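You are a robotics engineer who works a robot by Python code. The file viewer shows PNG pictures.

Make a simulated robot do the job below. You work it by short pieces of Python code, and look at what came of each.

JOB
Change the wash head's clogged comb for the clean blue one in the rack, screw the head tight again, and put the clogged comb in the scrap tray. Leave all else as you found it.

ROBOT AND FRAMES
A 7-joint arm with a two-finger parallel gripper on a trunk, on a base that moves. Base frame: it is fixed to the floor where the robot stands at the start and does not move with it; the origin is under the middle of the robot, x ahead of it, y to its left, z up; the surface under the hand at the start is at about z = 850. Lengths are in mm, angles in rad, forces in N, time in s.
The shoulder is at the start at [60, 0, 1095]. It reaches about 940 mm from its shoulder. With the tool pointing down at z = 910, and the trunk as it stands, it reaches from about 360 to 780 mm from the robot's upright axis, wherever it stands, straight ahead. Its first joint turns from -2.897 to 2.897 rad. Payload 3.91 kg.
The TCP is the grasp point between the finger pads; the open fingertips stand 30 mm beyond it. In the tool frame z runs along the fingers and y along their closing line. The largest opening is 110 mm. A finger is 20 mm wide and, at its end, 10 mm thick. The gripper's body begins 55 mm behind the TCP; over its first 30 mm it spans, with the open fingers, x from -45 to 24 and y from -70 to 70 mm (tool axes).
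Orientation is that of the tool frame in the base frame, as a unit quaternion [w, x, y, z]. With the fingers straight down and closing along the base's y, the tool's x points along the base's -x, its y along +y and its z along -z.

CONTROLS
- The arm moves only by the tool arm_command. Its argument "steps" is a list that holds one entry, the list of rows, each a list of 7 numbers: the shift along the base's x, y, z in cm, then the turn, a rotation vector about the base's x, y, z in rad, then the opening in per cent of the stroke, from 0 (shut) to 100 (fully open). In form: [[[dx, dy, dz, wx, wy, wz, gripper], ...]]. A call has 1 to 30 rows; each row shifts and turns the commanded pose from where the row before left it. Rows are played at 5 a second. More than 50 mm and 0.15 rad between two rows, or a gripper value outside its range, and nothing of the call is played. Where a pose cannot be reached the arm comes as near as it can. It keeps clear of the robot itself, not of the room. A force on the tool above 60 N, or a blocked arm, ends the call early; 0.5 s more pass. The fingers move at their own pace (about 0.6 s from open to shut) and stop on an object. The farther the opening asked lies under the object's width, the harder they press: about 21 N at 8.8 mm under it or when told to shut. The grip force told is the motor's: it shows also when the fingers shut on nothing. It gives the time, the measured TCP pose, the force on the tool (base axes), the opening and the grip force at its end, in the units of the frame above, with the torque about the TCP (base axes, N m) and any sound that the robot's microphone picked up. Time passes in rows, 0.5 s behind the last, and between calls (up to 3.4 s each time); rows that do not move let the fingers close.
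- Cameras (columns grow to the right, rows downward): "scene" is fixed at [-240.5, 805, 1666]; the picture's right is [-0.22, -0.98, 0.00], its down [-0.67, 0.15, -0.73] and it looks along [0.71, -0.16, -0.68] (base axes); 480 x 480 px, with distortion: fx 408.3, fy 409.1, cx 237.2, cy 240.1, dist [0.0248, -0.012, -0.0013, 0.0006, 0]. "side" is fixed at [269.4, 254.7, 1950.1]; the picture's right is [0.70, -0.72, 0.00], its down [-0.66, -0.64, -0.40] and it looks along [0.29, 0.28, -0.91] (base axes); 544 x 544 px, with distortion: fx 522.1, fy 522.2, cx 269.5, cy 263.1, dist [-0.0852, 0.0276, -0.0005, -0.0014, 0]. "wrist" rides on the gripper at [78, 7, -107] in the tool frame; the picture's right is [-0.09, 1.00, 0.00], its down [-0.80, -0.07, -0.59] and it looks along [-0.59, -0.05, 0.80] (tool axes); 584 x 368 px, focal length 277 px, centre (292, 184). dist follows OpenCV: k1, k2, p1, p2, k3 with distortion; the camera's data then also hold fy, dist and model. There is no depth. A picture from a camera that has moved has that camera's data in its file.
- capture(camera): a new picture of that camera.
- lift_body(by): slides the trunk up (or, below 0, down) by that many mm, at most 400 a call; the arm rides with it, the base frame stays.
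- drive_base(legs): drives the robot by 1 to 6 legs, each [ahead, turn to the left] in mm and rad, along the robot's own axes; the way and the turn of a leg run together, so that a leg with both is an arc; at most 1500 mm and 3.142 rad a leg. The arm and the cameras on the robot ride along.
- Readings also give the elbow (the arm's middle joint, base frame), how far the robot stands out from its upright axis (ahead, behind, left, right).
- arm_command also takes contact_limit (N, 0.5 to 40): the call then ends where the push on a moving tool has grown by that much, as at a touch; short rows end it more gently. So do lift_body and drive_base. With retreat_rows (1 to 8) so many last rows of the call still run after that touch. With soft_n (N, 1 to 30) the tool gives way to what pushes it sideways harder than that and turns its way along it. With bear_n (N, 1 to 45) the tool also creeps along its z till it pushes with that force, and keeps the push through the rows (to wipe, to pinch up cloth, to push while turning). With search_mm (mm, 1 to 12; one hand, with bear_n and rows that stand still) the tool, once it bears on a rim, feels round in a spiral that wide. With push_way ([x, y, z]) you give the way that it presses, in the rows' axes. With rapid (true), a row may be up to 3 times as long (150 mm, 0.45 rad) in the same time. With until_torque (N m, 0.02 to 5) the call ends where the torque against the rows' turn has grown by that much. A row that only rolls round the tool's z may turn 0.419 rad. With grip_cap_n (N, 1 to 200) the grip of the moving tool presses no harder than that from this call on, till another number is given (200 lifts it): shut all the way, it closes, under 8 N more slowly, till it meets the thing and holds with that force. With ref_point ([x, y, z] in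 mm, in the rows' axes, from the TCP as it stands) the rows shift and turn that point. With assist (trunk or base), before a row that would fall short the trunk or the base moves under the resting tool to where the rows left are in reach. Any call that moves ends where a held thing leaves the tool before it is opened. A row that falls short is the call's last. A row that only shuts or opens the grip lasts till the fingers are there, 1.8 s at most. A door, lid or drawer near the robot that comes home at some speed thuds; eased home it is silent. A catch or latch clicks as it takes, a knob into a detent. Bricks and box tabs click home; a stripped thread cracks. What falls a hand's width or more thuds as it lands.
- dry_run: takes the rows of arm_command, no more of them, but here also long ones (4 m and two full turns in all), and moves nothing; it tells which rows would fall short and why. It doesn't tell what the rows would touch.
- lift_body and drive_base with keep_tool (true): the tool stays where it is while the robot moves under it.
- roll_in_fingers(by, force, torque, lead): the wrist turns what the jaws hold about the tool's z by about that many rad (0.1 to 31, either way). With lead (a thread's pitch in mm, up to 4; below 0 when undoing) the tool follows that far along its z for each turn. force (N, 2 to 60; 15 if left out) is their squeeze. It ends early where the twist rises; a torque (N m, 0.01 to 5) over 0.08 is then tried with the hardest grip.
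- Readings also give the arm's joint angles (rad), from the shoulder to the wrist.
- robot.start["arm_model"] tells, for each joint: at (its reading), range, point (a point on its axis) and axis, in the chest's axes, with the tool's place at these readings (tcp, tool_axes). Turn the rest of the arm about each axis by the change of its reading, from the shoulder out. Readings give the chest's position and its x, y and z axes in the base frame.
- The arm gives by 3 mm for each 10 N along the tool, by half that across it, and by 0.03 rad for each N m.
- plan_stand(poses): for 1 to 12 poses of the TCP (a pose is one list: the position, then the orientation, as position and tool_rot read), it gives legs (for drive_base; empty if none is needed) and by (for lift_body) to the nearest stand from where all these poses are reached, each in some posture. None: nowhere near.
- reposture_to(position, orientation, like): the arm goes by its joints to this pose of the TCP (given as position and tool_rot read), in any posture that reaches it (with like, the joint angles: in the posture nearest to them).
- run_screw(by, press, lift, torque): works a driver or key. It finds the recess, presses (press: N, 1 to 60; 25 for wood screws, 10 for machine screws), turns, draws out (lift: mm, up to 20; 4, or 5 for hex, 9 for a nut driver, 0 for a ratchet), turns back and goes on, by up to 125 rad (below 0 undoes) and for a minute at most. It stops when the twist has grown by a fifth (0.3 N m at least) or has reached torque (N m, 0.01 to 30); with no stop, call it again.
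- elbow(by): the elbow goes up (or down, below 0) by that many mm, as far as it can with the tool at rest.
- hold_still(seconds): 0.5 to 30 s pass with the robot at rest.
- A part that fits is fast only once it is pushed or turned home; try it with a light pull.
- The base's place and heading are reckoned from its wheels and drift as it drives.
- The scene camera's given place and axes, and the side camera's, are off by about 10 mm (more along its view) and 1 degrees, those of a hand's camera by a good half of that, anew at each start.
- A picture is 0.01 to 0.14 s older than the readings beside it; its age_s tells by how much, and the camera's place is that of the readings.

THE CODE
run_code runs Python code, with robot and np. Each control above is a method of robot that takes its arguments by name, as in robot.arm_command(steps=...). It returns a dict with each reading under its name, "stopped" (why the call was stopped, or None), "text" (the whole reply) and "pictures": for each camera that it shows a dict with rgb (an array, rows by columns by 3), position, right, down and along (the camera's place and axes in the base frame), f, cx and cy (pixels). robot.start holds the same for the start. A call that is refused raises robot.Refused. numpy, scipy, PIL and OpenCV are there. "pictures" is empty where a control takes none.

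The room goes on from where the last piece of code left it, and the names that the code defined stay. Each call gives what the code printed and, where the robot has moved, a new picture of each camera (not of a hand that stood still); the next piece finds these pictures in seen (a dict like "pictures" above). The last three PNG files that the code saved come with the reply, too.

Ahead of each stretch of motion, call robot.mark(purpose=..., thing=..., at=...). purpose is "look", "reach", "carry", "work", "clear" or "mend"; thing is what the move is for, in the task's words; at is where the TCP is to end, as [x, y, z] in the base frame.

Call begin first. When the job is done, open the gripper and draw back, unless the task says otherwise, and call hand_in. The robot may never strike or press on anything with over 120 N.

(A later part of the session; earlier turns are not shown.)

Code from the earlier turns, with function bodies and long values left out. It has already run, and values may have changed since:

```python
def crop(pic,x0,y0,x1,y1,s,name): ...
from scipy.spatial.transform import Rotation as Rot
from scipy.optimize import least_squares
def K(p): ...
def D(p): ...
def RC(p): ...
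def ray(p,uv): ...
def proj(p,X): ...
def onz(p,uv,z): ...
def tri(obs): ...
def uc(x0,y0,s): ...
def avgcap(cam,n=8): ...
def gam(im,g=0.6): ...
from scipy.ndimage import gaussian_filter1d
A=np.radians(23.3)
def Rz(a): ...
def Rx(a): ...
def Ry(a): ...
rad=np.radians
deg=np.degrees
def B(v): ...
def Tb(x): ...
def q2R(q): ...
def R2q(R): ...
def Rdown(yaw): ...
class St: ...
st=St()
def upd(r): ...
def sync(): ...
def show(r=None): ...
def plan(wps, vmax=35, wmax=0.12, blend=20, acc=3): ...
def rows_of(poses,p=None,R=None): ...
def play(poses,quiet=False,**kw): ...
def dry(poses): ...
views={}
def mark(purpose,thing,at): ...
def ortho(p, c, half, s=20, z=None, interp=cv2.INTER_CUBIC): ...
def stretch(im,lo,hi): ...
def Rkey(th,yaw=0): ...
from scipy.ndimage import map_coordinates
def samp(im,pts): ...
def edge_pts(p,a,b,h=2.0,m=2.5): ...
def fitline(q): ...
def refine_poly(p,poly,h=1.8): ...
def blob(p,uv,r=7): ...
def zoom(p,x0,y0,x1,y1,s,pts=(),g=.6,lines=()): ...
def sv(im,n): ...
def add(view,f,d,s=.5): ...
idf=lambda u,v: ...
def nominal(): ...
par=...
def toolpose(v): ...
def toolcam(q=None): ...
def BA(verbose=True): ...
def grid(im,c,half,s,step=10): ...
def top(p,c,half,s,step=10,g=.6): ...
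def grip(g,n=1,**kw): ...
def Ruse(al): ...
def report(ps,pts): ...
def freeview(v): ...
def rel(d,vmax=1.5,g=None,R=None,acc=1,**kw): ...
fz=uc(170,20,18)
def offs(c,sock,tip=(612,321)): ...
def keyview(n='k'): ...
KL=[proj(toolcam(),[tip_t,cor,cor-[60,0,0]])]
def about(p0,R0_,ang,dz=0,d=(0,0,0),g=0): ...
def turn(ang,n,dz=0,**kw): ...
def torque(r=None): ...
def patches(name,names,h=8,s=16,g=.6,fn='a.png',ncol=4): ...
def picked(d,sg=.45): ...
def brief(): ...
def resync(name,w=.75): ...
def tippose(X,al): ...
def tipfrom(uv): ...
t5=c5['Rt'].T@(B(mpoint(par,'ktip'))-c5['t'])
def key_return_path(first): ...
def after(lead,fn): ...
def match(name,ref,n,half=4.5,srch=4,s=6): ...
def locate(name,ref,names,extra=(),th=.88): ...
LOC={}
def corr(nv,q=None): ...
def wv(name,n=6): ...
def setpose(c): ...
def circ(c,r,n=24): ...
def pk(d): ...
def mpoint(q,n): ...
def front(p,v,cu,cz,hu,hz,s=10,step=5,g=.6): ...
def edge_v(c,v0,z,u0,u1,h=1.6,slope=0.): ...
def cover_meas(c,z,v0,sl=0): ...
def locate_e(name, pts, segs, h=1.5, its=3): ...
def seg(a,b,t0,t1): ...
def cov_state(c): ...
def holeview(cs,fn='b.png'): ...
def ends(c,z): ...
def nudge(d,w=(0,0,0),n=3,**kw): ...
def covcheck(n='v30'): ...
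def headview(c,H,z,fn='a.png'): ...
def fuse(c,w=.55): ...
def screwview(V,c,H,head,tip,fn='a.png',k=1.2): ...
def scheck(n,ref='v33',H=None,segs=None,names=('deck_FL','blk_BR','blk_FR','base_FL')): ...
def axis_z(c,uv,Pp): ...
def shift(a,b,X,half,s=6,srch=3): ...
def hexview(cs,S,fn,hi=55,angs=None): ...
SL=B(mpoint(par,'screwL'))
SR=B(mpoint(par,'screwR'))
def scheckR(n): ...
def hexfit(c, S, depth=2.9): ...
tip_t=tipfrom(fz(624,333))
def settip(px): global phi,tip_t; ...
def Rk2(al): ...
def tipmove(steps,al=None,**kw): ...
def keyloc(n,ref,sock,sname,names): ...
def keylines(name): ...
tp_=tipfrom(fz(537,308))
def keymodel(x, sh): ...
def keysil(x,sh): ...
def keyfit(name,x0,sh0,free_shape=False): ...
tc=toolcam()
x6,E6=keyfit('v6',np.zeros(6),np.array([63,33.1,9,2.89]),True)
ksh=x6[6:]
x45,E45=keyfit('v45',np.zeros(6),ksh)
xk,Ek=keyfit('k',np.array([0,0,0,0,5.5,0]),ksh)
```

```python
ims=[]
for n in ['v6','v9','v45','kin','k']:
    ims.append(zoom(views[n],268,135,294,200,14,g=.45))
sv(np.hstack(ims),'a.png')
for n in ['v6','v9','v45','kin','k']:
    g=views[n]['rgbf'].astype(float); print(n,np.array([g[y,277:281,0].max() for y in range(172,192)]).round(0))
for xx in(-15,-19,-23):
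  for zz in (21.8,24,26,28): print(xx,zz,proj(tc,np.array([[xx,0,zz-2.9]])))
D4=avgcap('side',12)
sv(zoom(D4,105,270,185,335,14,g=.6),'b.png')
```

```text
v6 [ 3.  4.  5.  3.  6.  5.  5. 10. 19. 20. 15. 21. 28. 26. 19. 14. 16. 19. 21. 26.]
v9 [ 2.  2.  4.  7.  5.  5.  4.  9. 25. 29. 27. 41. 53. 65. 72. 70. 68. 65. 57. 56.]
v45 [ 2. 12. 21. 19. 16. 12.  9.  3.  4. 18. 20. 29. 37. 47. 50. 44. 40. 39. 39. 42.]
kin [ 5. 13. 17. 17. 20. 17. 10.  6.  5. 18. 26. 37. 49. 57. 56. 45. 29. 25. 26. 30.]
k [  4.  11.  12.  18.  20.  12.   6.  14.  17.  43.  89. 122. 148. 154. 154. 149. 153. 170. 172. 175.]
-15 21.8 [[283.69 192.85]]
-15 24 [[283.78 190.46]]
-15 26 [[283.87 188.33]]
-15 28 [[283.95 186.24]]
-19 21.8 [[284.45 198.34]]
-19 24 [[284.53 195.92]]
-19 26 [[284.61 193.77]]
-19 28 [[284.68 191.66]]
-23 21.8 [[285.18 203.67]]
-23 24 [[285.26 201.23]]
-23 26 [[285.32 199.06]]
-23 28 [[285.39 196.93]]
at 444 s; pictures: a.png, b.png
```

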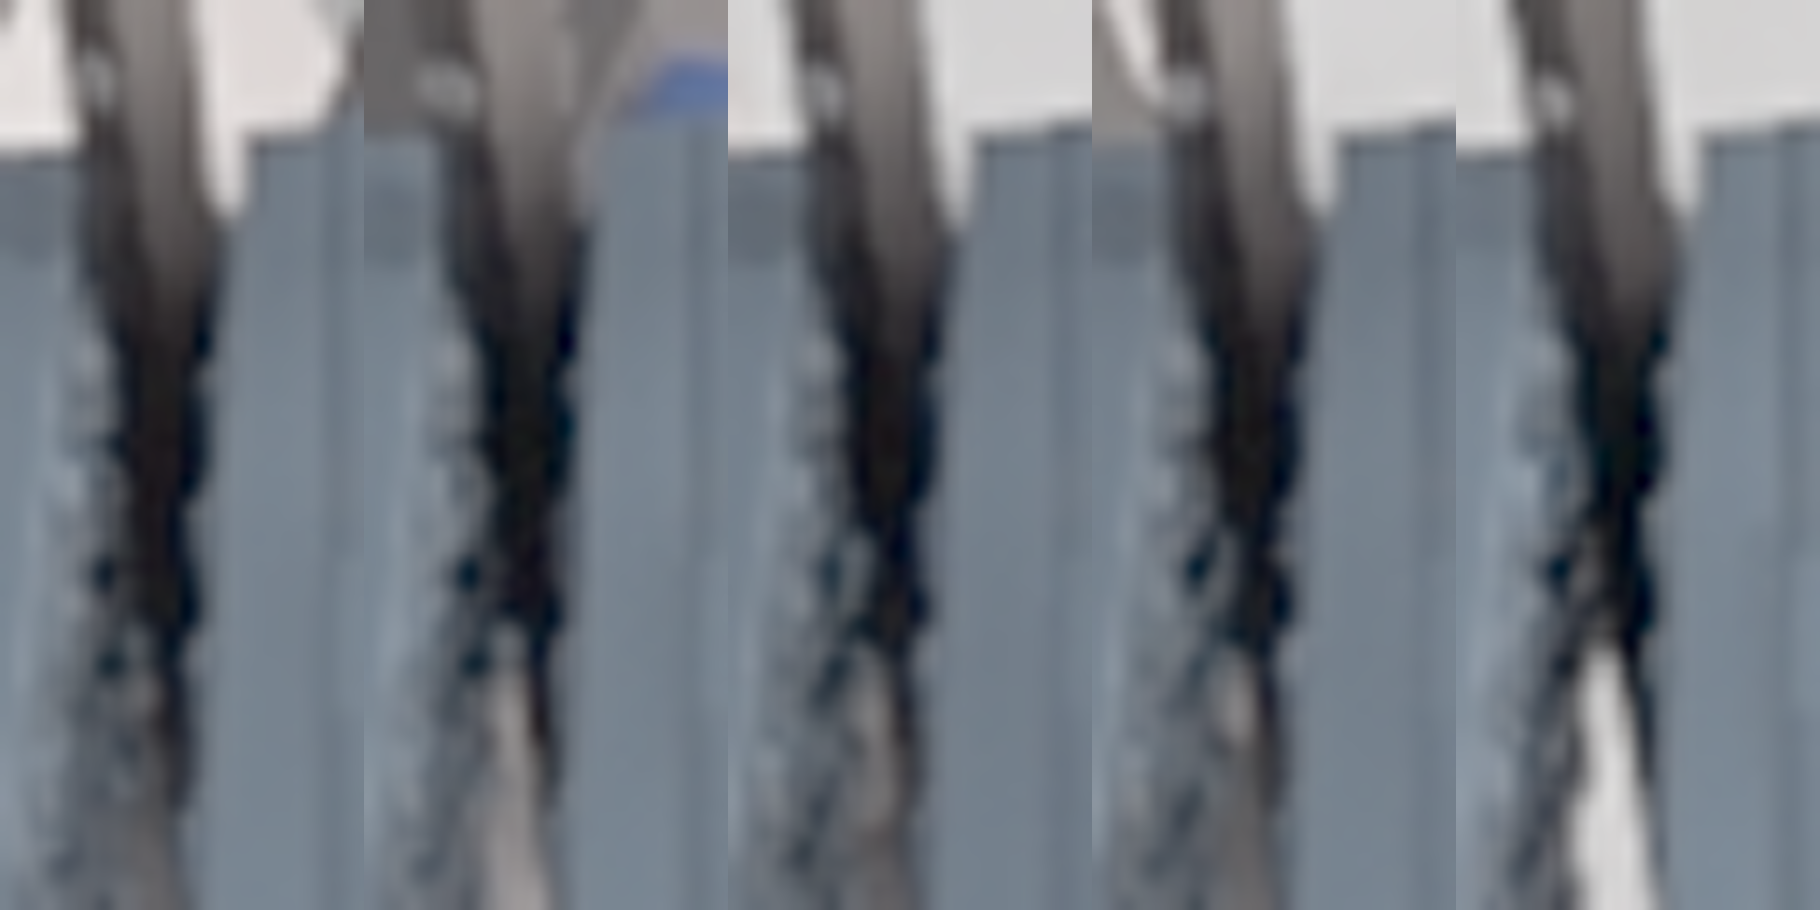

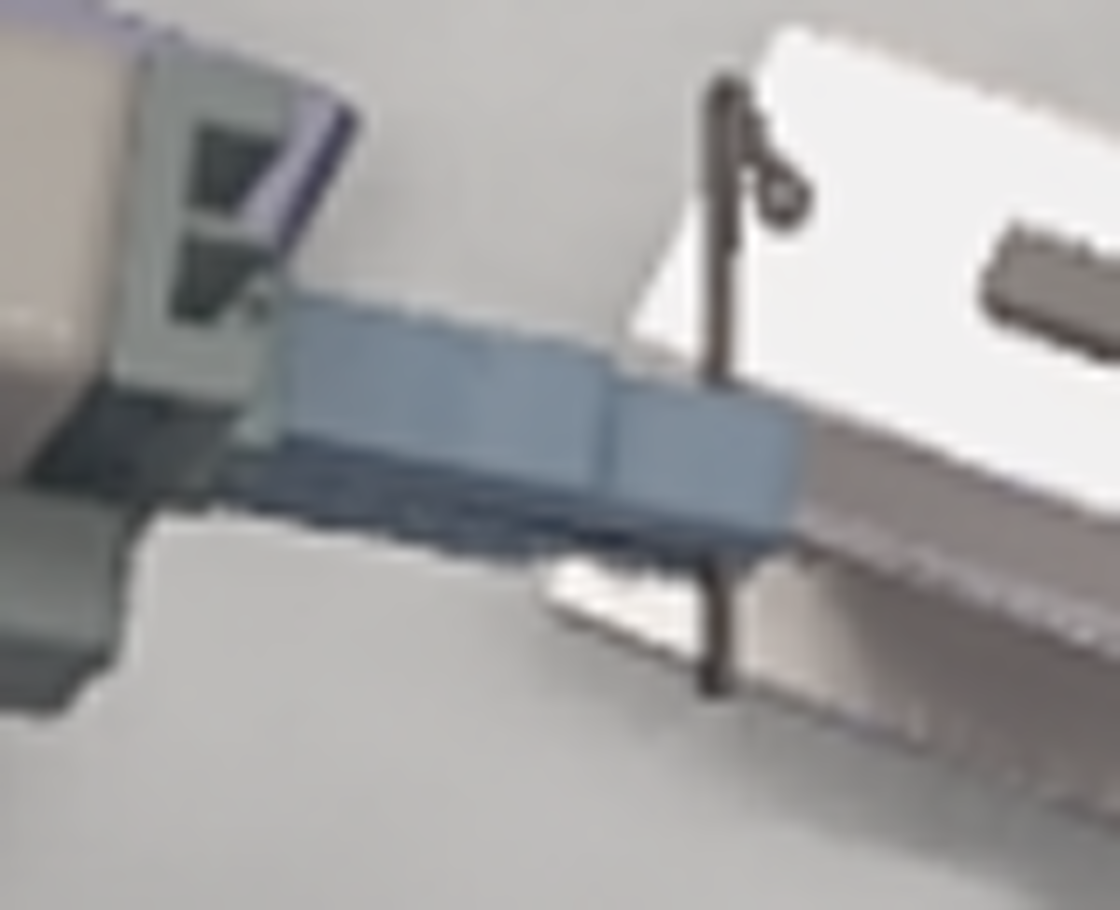

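```python
tip_y=-29.0; settip((537,308)); phi=rad(6.2)
def tp2(X,al): R=Rk2(al); return (X-R@tip_t,R,0)
X0=st.cp+st.cR@tip_t; print(Tb(X0))
ps=plan([tp2(B([622.5,455,975]),-64),tp2(B([622.5,372,975]),-45),tp2(SR+[0,0,14],-43),tp2(SR+[0,0,4.5],-43)],vmax=24,blend=7)
report(ps,[tip_t,(78,-38,-107),(24,-70,-55)])
pe=tp2(SR-[0,0,2.7],-43)
full=ps+[pe]+[about(pe[0],pe[1],-6*(i+1)) for i in range(10)]
dry(full); report(full[-3:],[tip_t,(78,-38,-107),(24,-70,-55)])
print(hexfit(corr('v44'),SR) if 'v44' in views else None, hexfit(corr('k'),SL))
```

```text
tip_t [ 64.22 -29.    32.82] phi 4.9874740032808464
[623.82 470.48 962.05]
[ 560.  457. 1010.] [623. 466. 966.] [ 595.  590. 1027.] [552. 543. 976.]
[ 560.  447. 1018.] [623. 456. 973.] [ 594.  579. 1034.] [552. 532. 984.]
[ 561.  426. 1020.] [623. 439. 975.] [ 587.  561. 1036.] [547. 511. 985.]
[ 562.  403. 1020.] [623. 420. 975.] [ 578.  539. 1036.] [542. 486. 985.]
[ 564.  379. 1020.] [623. 401. 975.] [ 569.  516. 1036.] [537. 461. 985.]
[ 565.  356. 1020.] [623. 382. 975.] [ 560.  492. 1036.] [533. 435. 985.]
[ 566.  335. 1016.] [623. 365. 971.] [ 554.  472. 1032.] [530. 413. 981.]
[ 567.  327. 1007.] [623. 358. 963.] [ 552.  463. 1024.] [529. 404. 973.]
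[ 567.  327. 1002.] [623. 358. 957.] [ 552.  463. 1018.] [529. 403. 967.]
every row is in reach
[563. 379. 995.] [623. 358. 950.] [ 653.  481. 1011.] [594. 458. 960.]
[565. 385. 995.] [623. 358. 950.] [ 666.  477. 1011.] [604. 461. 960.]
[568. 391. 995.] [623. 358. 950.] [ 678.  472. 1011.] [615. 462. 960.]
(np.float64(0.0), 0, np.float64(0.0), np.float64(0.0)) (np.float64(50.8), 52, np.float64(43.2), np.float64(37.3))
at 444 s; pictures: scene, wrist, side
```

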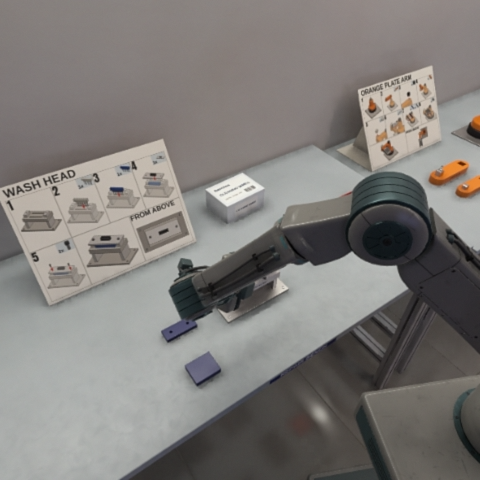

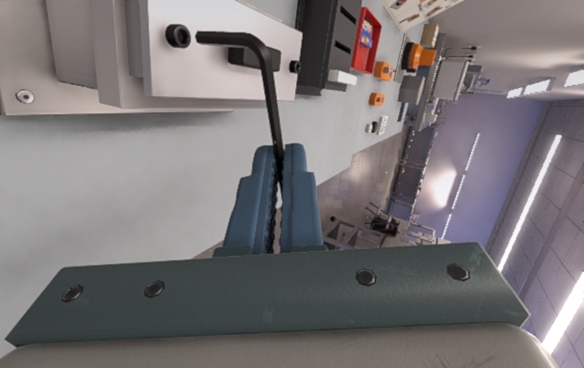

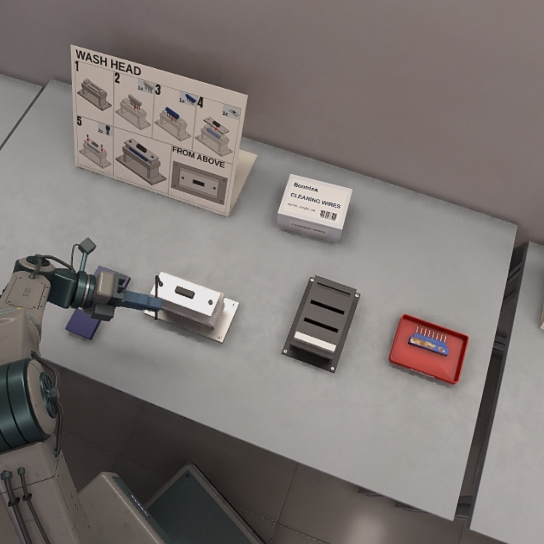

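```python
mark('carry','hex key to the right screw',pe[0])
r=play(ps)
c=keyview('v46')
RN2=['screwR','deck_FR','bolt_FR','base_FR','rack_sFL','rack_sBL']
for n in RN2: print(n,proj(c,B(mpoint(par,n))))
patches('v46',RN2,h=13,s=11,fn='b.png')
```

```text
t 445.9 vuz [ 567.37  328.14 1003.7 ] ypr [-138.06   -2.99   60.18] F [-0.26 -0.1  -1.1 ] M [-0.01 -0.01  0.01] w 4.2 gf 21.1 stop None
   | joints allow a turn about the tool's z of: [5.236, -0.698]
   err [0.43 1.08 1.64] [ 0.05 -0.1   0.32] q [-0.867, 0.565, 0.044, 2.08, -1.515, 1.026, -2.21]
tip [621.58 357.12 958.2 ]
screwR [[190.05  33.2 ]]
deck_FR [[151.47 110.46]]
bolt_FR [[105.63 107.13]]
base_FR [[113.22 124.93]]
rack_sFL [[235.   135.56]]
rack_sBL [[280.78 -10.09]]
at 446 s; pictures: scene, wrist, side, a.png, b.png
```

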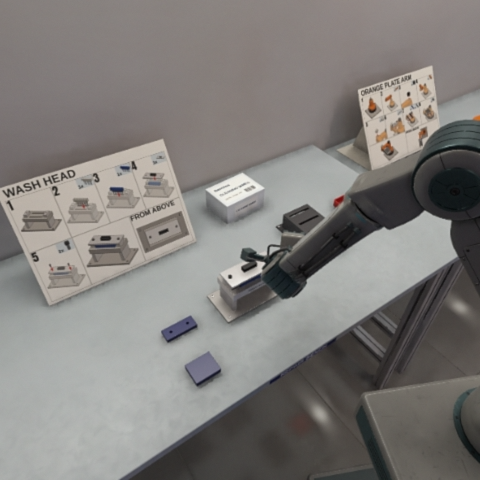

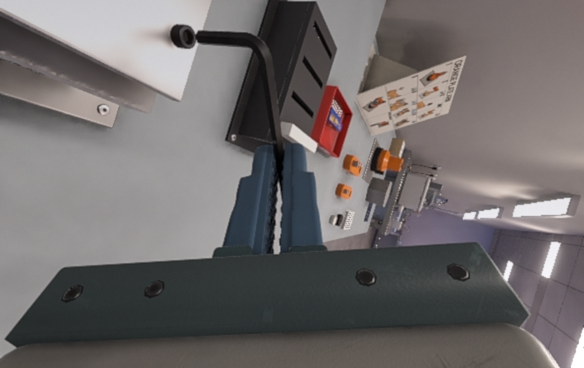

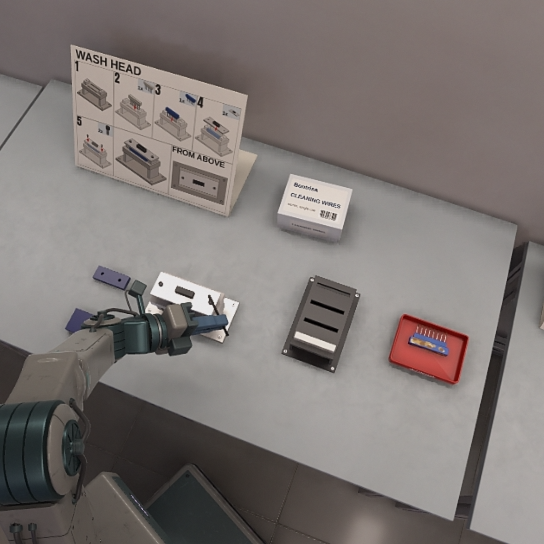

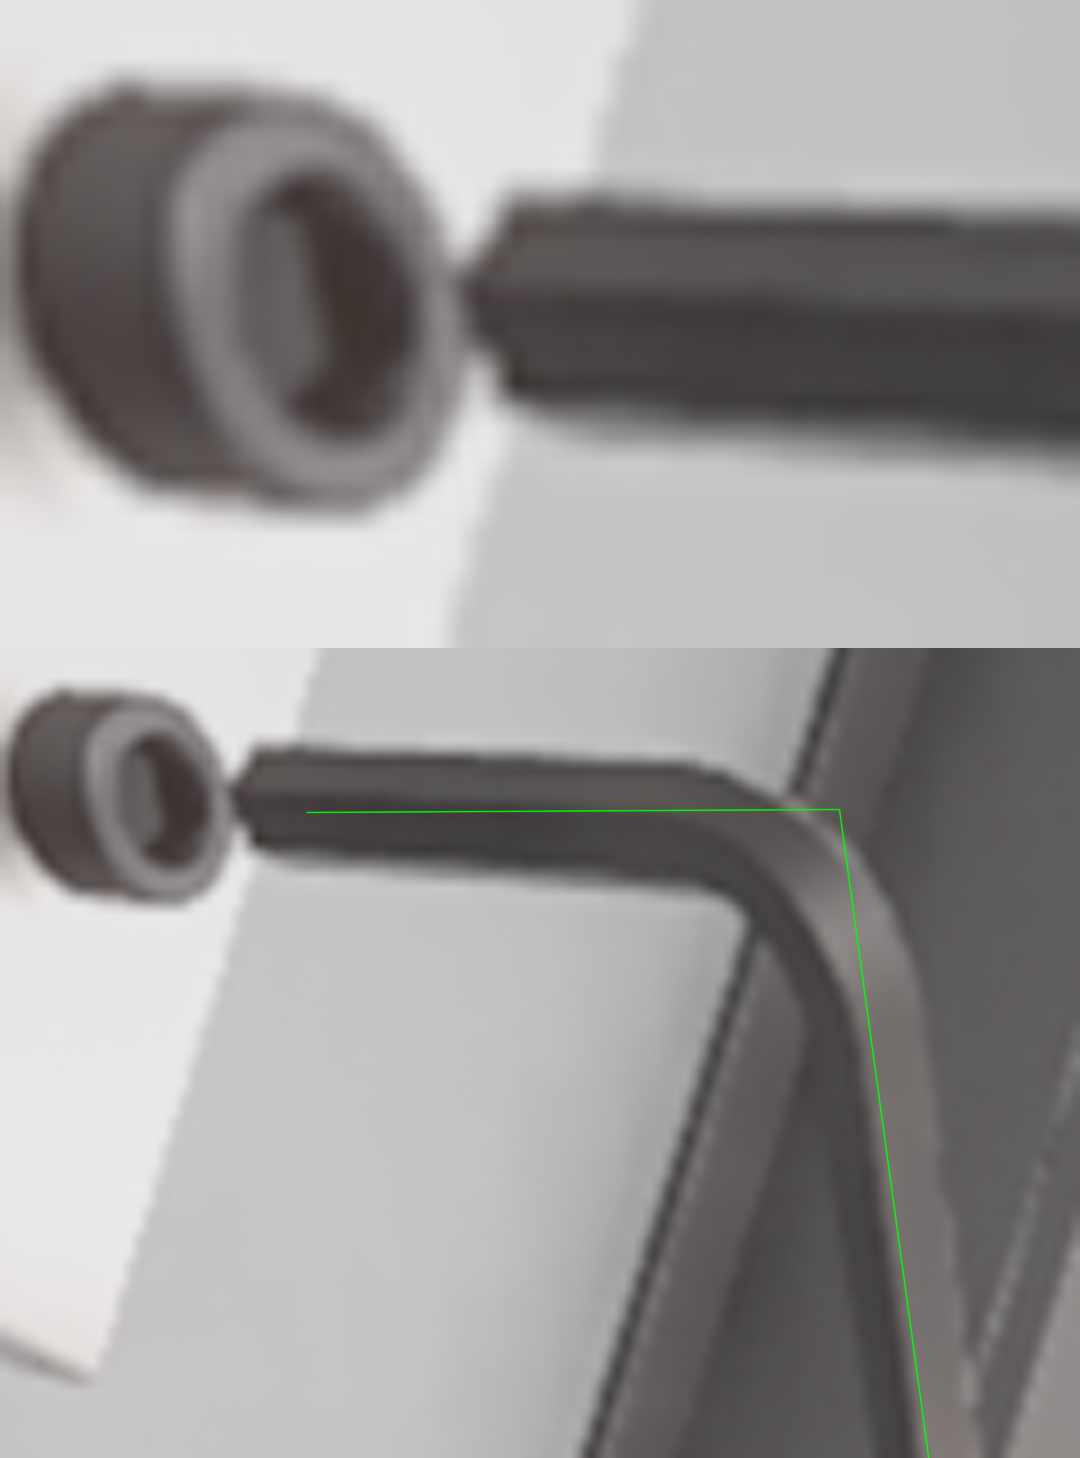

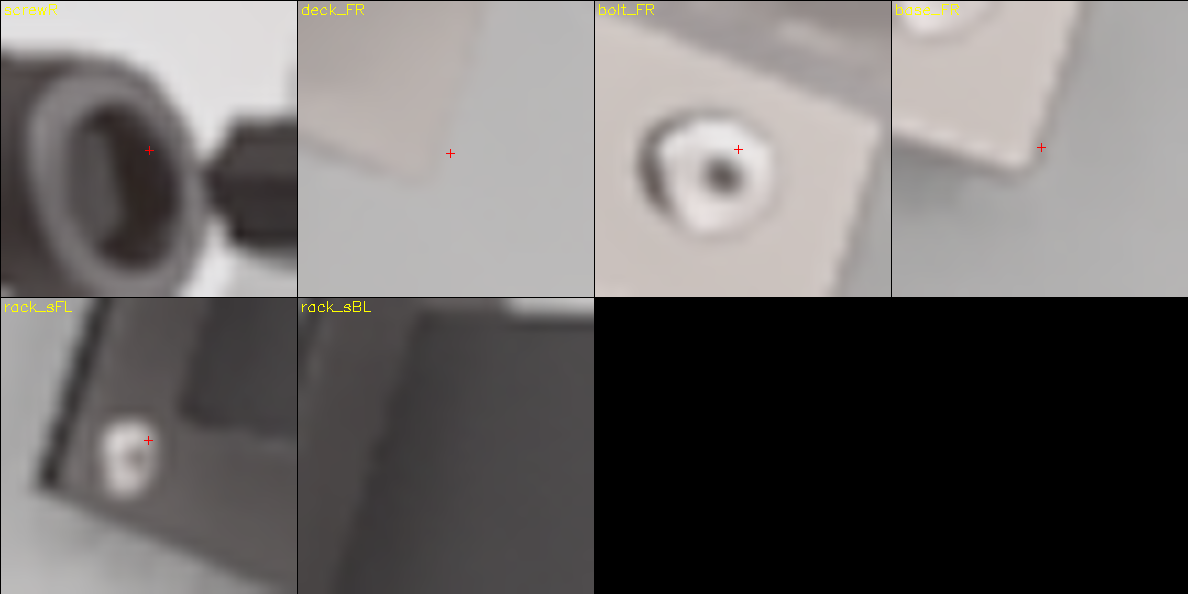

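```python
pts=pk({'deck_FR':(429,186),'bolt_FR':(722,177),'base_FR':(1025,176),'rack_sFL':(135,458)})+[('screwR',np.array(fz(326,305)))]*3
c=locate_e('v46',pts,[]); tp=Tb(c['t']+c['Rt']@tip_t); d=mpoint(par,'screwR')-tp; print('tip',tp,'to go',d)
print(hexfit(c,SR))
def hexl(S,a,z): return proj(c,np.array([S+[2.95*np.cos(A+rad(a+30+60*k)),2.95*np.sin(A+rad(a+30+60*k)),z] for k in range(7)]))
sv(np.hstack([zoom(views['v46'],176,24,200,50,20,g=.5,lines=l) for l in [[],[hexl(SR,17,0),hexl(SR,17,-2.9)],[hexl(SR,7,0),hexl(SR,7,-2.9)],[hexl(SR,27,0),hexl(SR,27,-2.9)]]]),'a.png')
sv(np.hstack([zoom(views['v46'],176,24,200,50,20,g=.5),zoom(views['k'],170,24,194,50,20,g=.5),zoom(views['v45'],178,20,202,46,20,g=.5)]),'b.png')
```

```text
tcp [ 567.72  326.02 1003.58] corr [ 1.57 -0.17  0.51 -0.   -0.15  0.02] cost 11.1
tip [623.25 356.98 958.85] to go [-0.73  0.71 -6.18]
(np.float64(5.6), 8, np.float64(46.0), np.float64(30.0))
at 446 s; pictures: a.png, b.png
```

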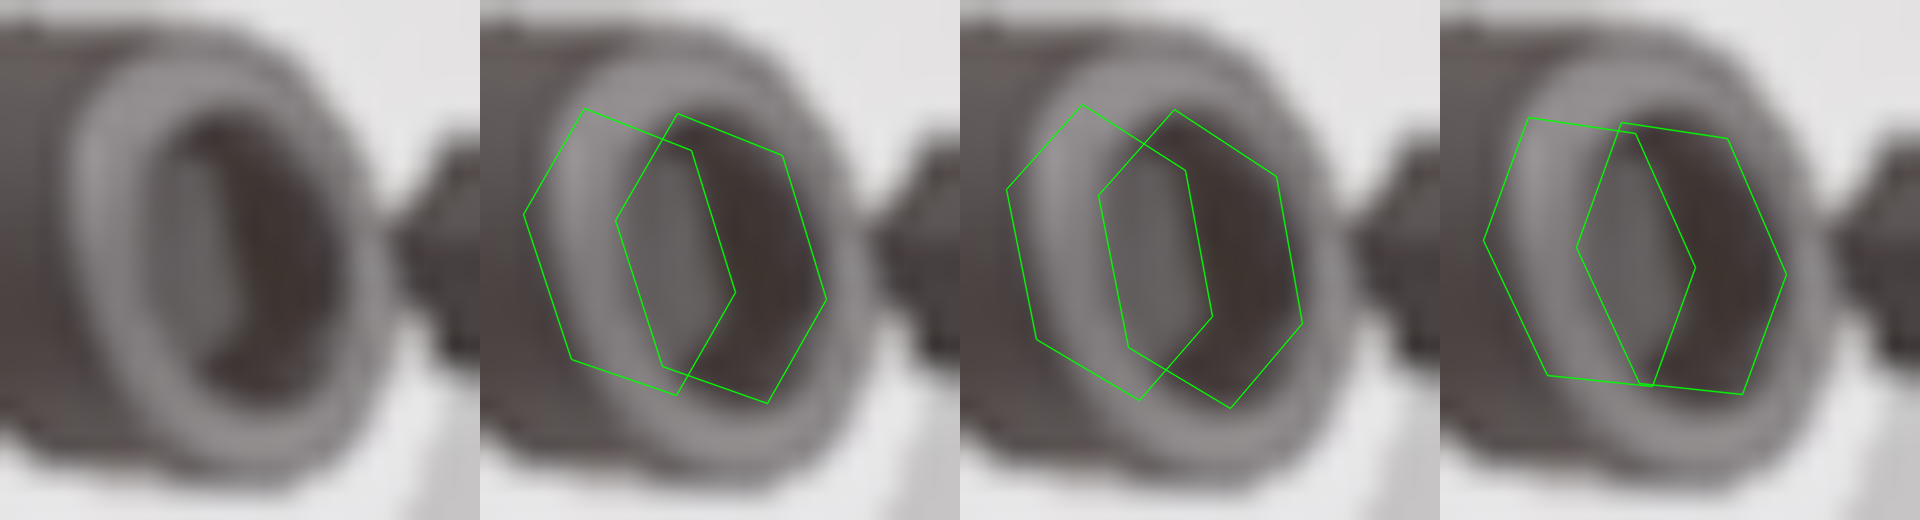

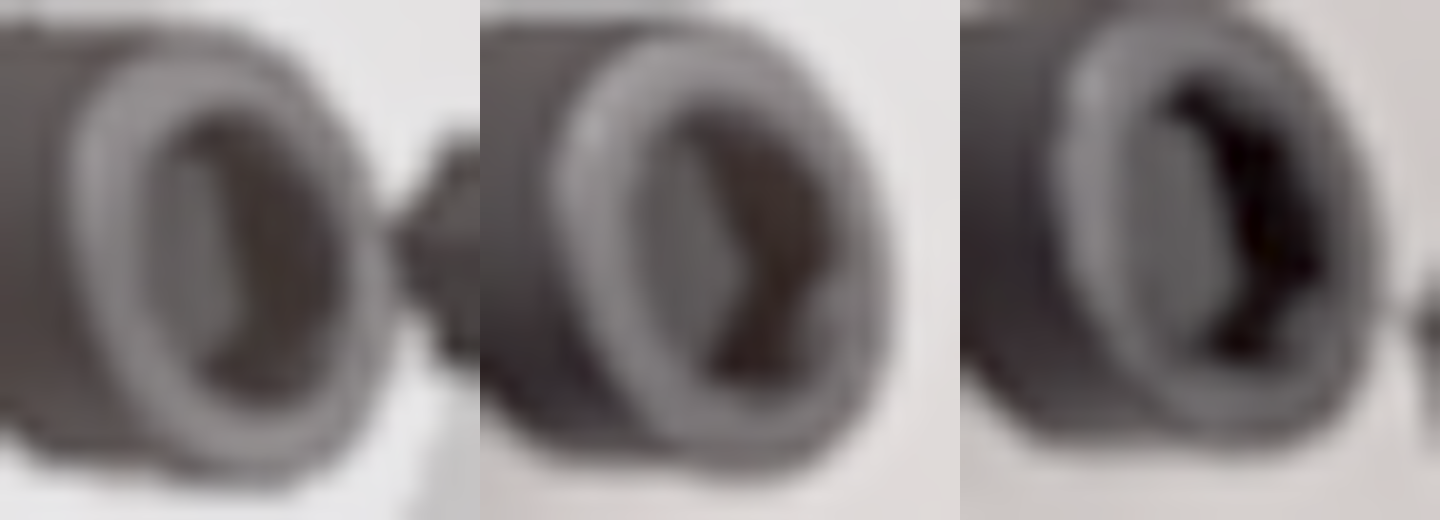

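```python
for n in ['v40','v41','v42','v43','v44','v45','kin']:
    c_=corr(n); print(n,Tb(c_['t']),n in LOC,proj(c_,SR),deg(np.arctan2(*Tb(c_['Rt'][:,0])[1::-1]))-90)
ims=[]
for n in ['v41','v42','v43']:
    c_=corr(n); u=proj(c_,SR)[0].round().astype(int)
    if 14<u[0]<570 and 14<u[1]<354:
        print(n,hexfit(c_,SR)); ims.append(zoom(views[n],u[0]-12,u[1]-12,u[0]+13,u[1]+13,20,g=.5))
print('v45 left',hexfit(corr('v45'),SL))
sv(np.hstack(ims),'a.png')
pe=tp2(SR-[0,0,2.7],-50)
full=[tp2(SR+[0,0,2],-47),pe]+[about(pe[0],pe[1],-6*(i+1)) for i in range(11)]
dry(full); report(full[-4:],[tip_t,(24,-70,-55),(-45,-70,-55)])
```

```text
v40 [622.73 357.25 980.41] True [[281.49 162.35]] -180.1038596606557
v41 [622.8  356.38 978.66] True [[282.65 161.92]] 52.28365751876714
v42 [623.56 357.61 979.35] True [[280.55 161.46]] 60.226137837480906
v43 [463.74 668.33 900.38] True [[3823.34 4697.03]] -180.14624496369598
v44 [473.18 668.07 884.78] True [[2115.28 2420.55]] -180.1450612361267
v45 [ 588.42  410.47 1001.68] True [[264.45 183.99]] -15.959157247272955
kin [587.15 417.89 995.24] False [[274.37 181.26]] -20.445755785071384
v41 (np.float64(42.9), 38, np.float64(6.2), np.float64(2.3))
v42 (np.float64(18.0), 14, np.float64(66.5), np.float64(49.5))
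v45 left (np.float64(38.7), 43, np.float64(65.8), np.float64(48.6))
every row is in reach
[566. 386. 995.] [623. 358. 950.] [606. 461. 960.] [539. 477. 964.]
[569. 391. 995.] [623. 358. 950.] [617. 462. 960.] [552. 485. 964.]
[573. 397. 995.] [623. 358. 950.] [628. 462. 960.] [566. 491. 964.]
[577. 402. 995.] [623. 358. 950.] [639. 461. 960.] [580. 497. 964.]
at 446 s; pictures: scene, wrist, side, a.png
```

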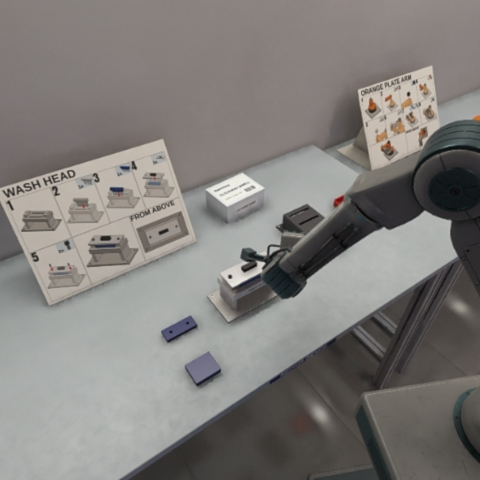

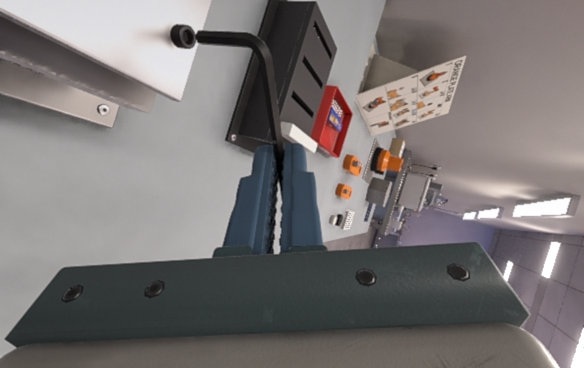

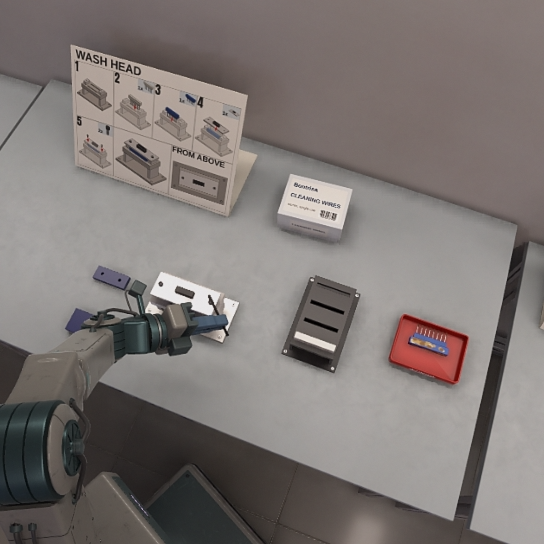

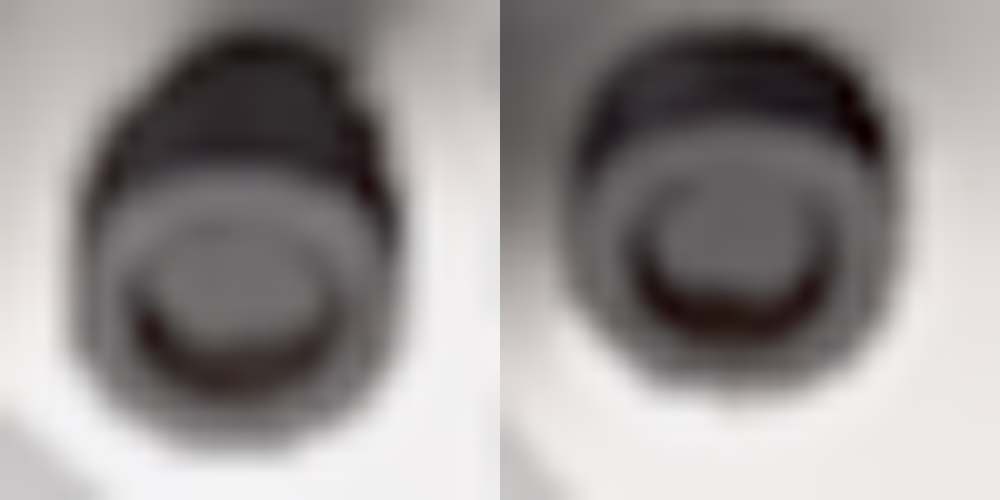

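```python
mark('work','right screw of the wash head',pe[0])
r=tipmove([(-.3,.3,-1.5),(-.5,.5,-3),(-.6,.55,-4.2),(-.6,.55,-4.9)],al=-49,contact_limit=2.2)
c=keyview('k')
```

```text
t 446.9 vuz [564.26 333.83 999.3 ] ypr [-144.54   -2.96   60.06] F [-0.66 -0.26 -0.2 ] M [0.02 0.04 0.  ] w 4.2 gf 20.8 stop None
   | joints allow a turn about the tool's z of: [5.236, -0.698]
   err [0.83 0.24 2.14] [ 0.15 -0.06 -0.17] q [-0.885, 0.606, 0.056, 2.016, -1.393, 1.103, -2.222]
tip [620.72 358.71 954.06]
at 447 s; pictures: scene, wrist, side, a.png
```

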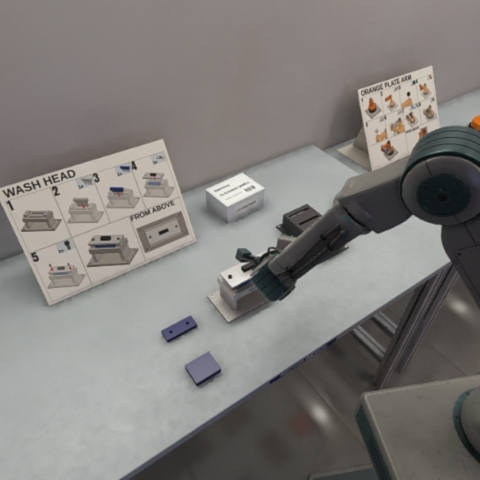

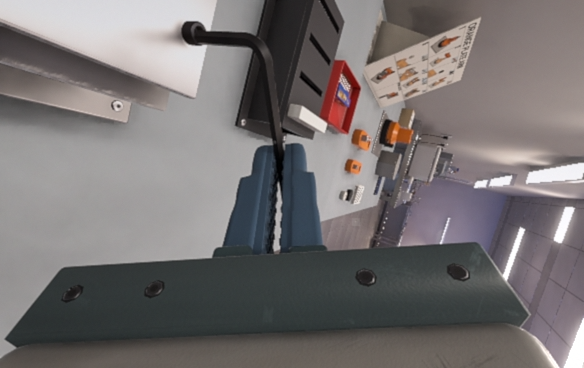

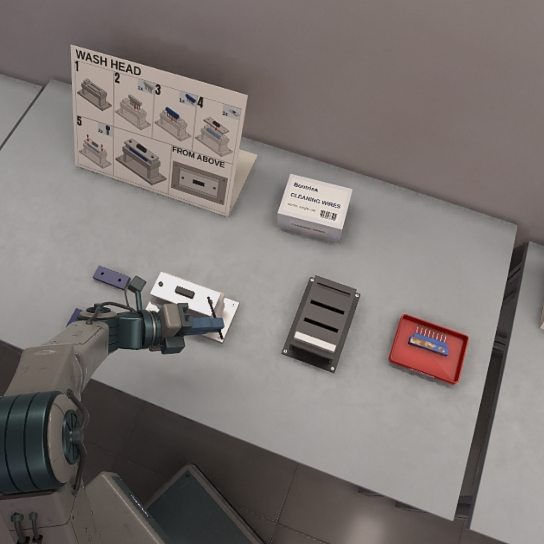

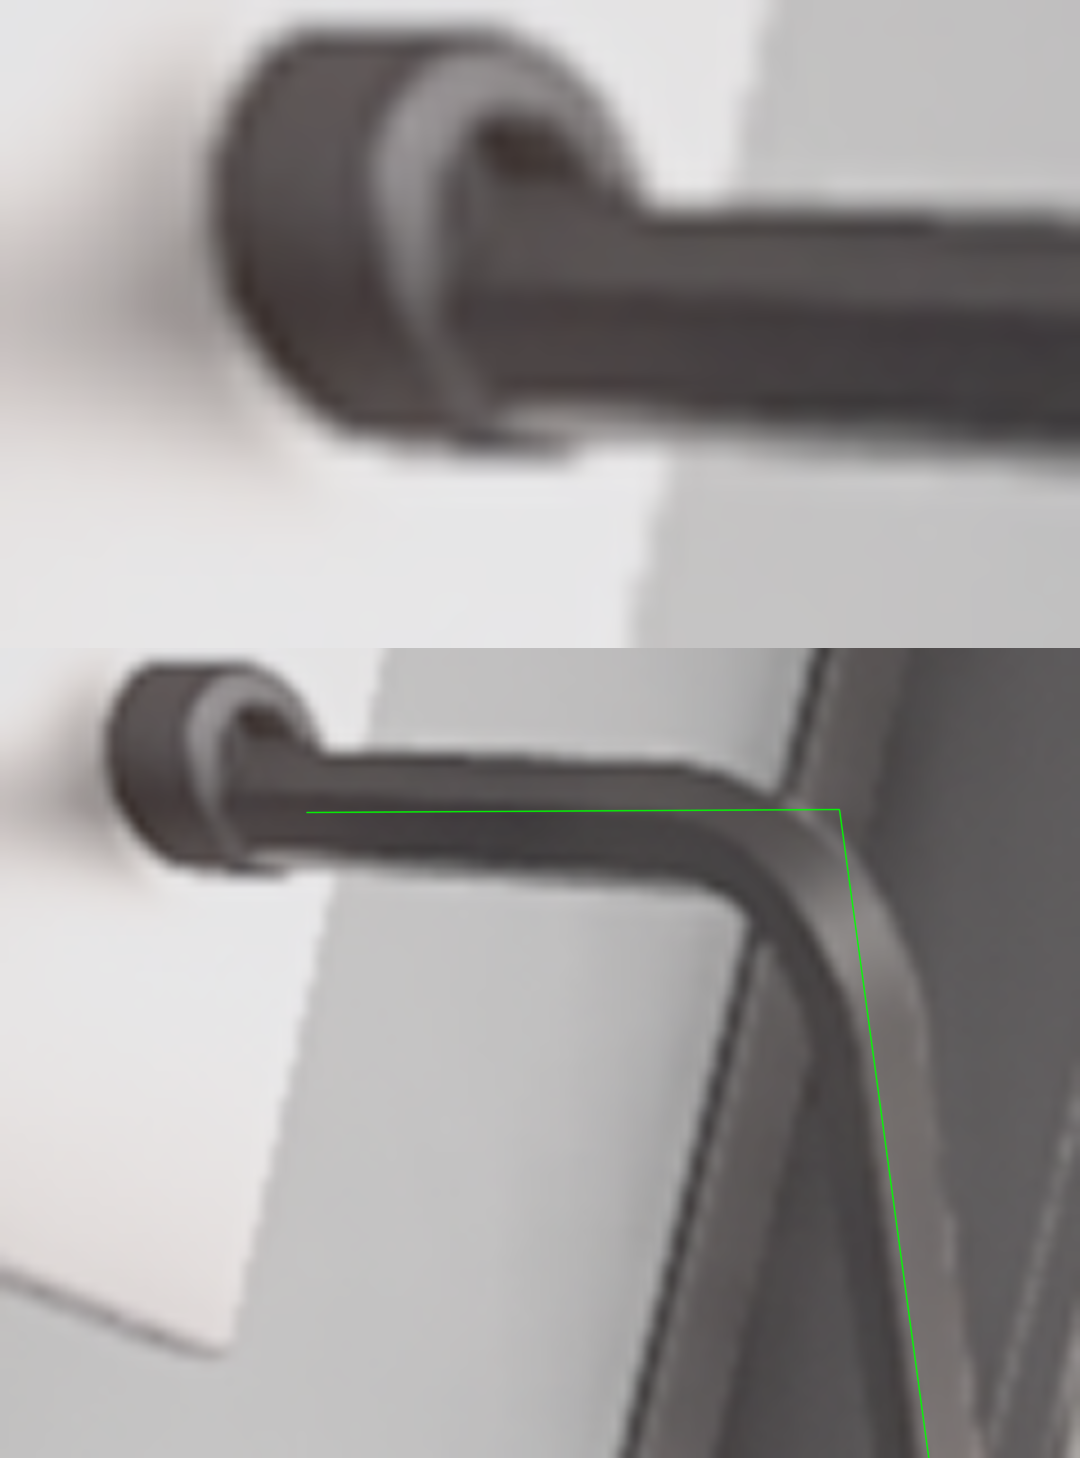

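```python
for n,u in pts[:4]: OBS_=None
c,d=keyloc('k','v46',(531,247),'screwR',['deck_FR','bolt_FR','base_FR','rack_sFL'])
print(offs(c,(531,247),(537,308)))
```

```text
['deck_FR', 'bolt_FR', 'base_FR', 'rack_sFL']
tcp [562.41 333.16 998.45] corr [ 0.27 -0.78 -0.3  -0.14 -0.04  0.23] cost 16.7
tip [620.93 358.05 953.75] to go [ 1.59 -0.37 -1.08]
[1.19 0.55 0.  ]
at 447 s; pictures: none, as the robot has not moved
```

```python
r=tipmove([(.7,-.15,0),(1.3,-.3,-.1)]+[(1.3,-.3,z) for z in(-.6,-1.1,-1.6,-2.2,-2.8,-3.4)],contact_limit=2.2)
c=keyview('k')
```

```text
t 448.8 vuz [564.   332.21 995.7 ] ypr [-144.32   -2.91   60.04] F [-0.62 -0.17 -0.3 ] M [ 0.02 -0.04  0.05] w 4.2 gf 20.8 stop None
   | joints allow a turn about the tool's z of: [5.236, -0.698]
   err [-0.74 -1.09  1.94] [ 0.2  -0.09  0.05] q [-0.883, 0.613, 0.054, 2.014, -1.4, 1.098, -2.217]
tip [622.09 356.94 952.16]
at 449 s; pictures: scene, wrist, side, a.png
```

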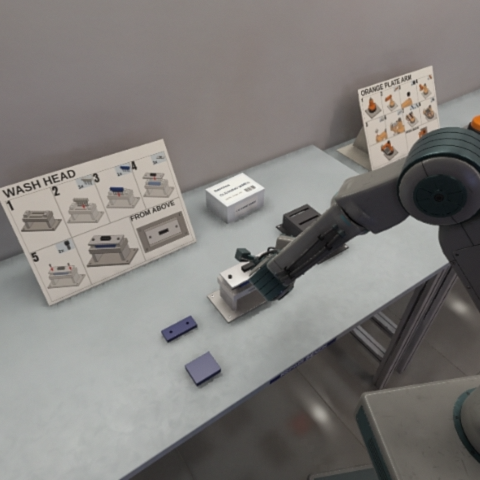

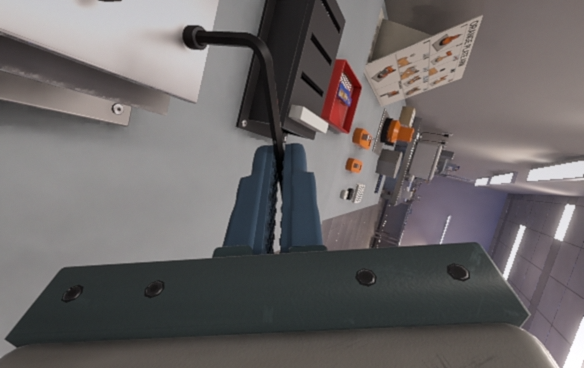

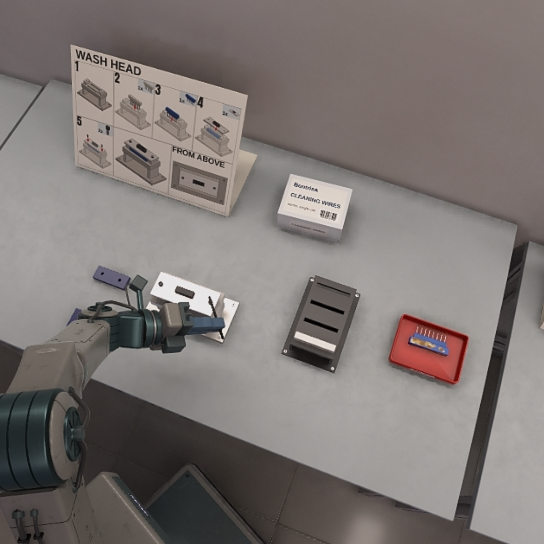

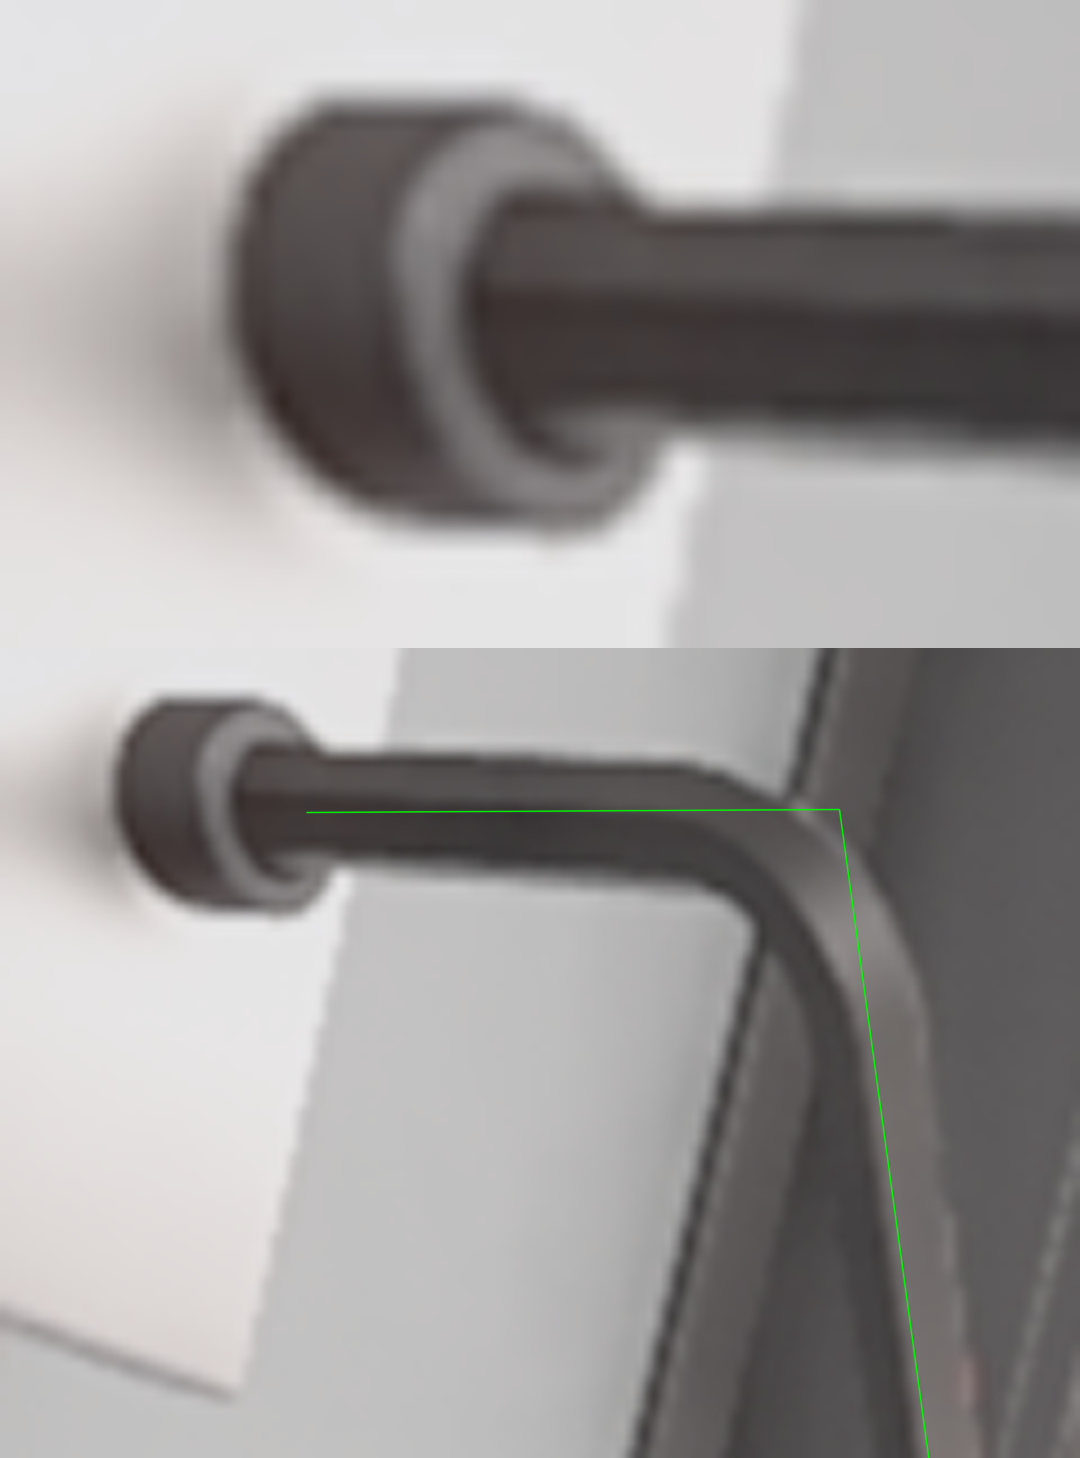

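```python
c,d=keyloc('k','v46',(550,320),'screwR',['deck_FR','bolt_FR','base_FR','rack_sFL'])
r=tipmove([(-.1,0,z) for z in(-.5,-1.,-1.5,-2.,-2.5)],contact_limit=2.2)
c=keyview('k')
```

```text
['bolt_FR', 'base_FR', 'rack_sFL']
tcp [564.5  332.33 996.19] corr [ 0.94  0.1  -0.77 -0.02 -0.05  0.02] cost 2.6
tip [623.06 357.04 951.43] to go [-0.54  0.64  1.23]
t 450.7 vuz [565.33 333.27 993.6 ] ypr [-144.51   -2.91   59.97] F [ 0.33 -0.25  0.8 ] M [ 0.03 -0.03  0.01] w 4.2 gf 20.4 stop stopped in row 5: the force on the tool changed by as much as was asked; the commanded pose now lies on the row's line, as far along as the tool got
   | joints allow a turn about the tool's z of: [5.236, -0.698]
   | stopped in row 5: the force on the tool changed by as much as was asked; the commanded pose now lies on the row's line, as far along as the tool got
   err [0. 0. 0.] [0. 0. 0.] q [-0.883, 0.62, 0.054, 2.012, -1.401, 1.098, -2.21]
tip [623.48 358.07 950.33]
at 451 s; pictures: scene, wrist, side, a.png
```

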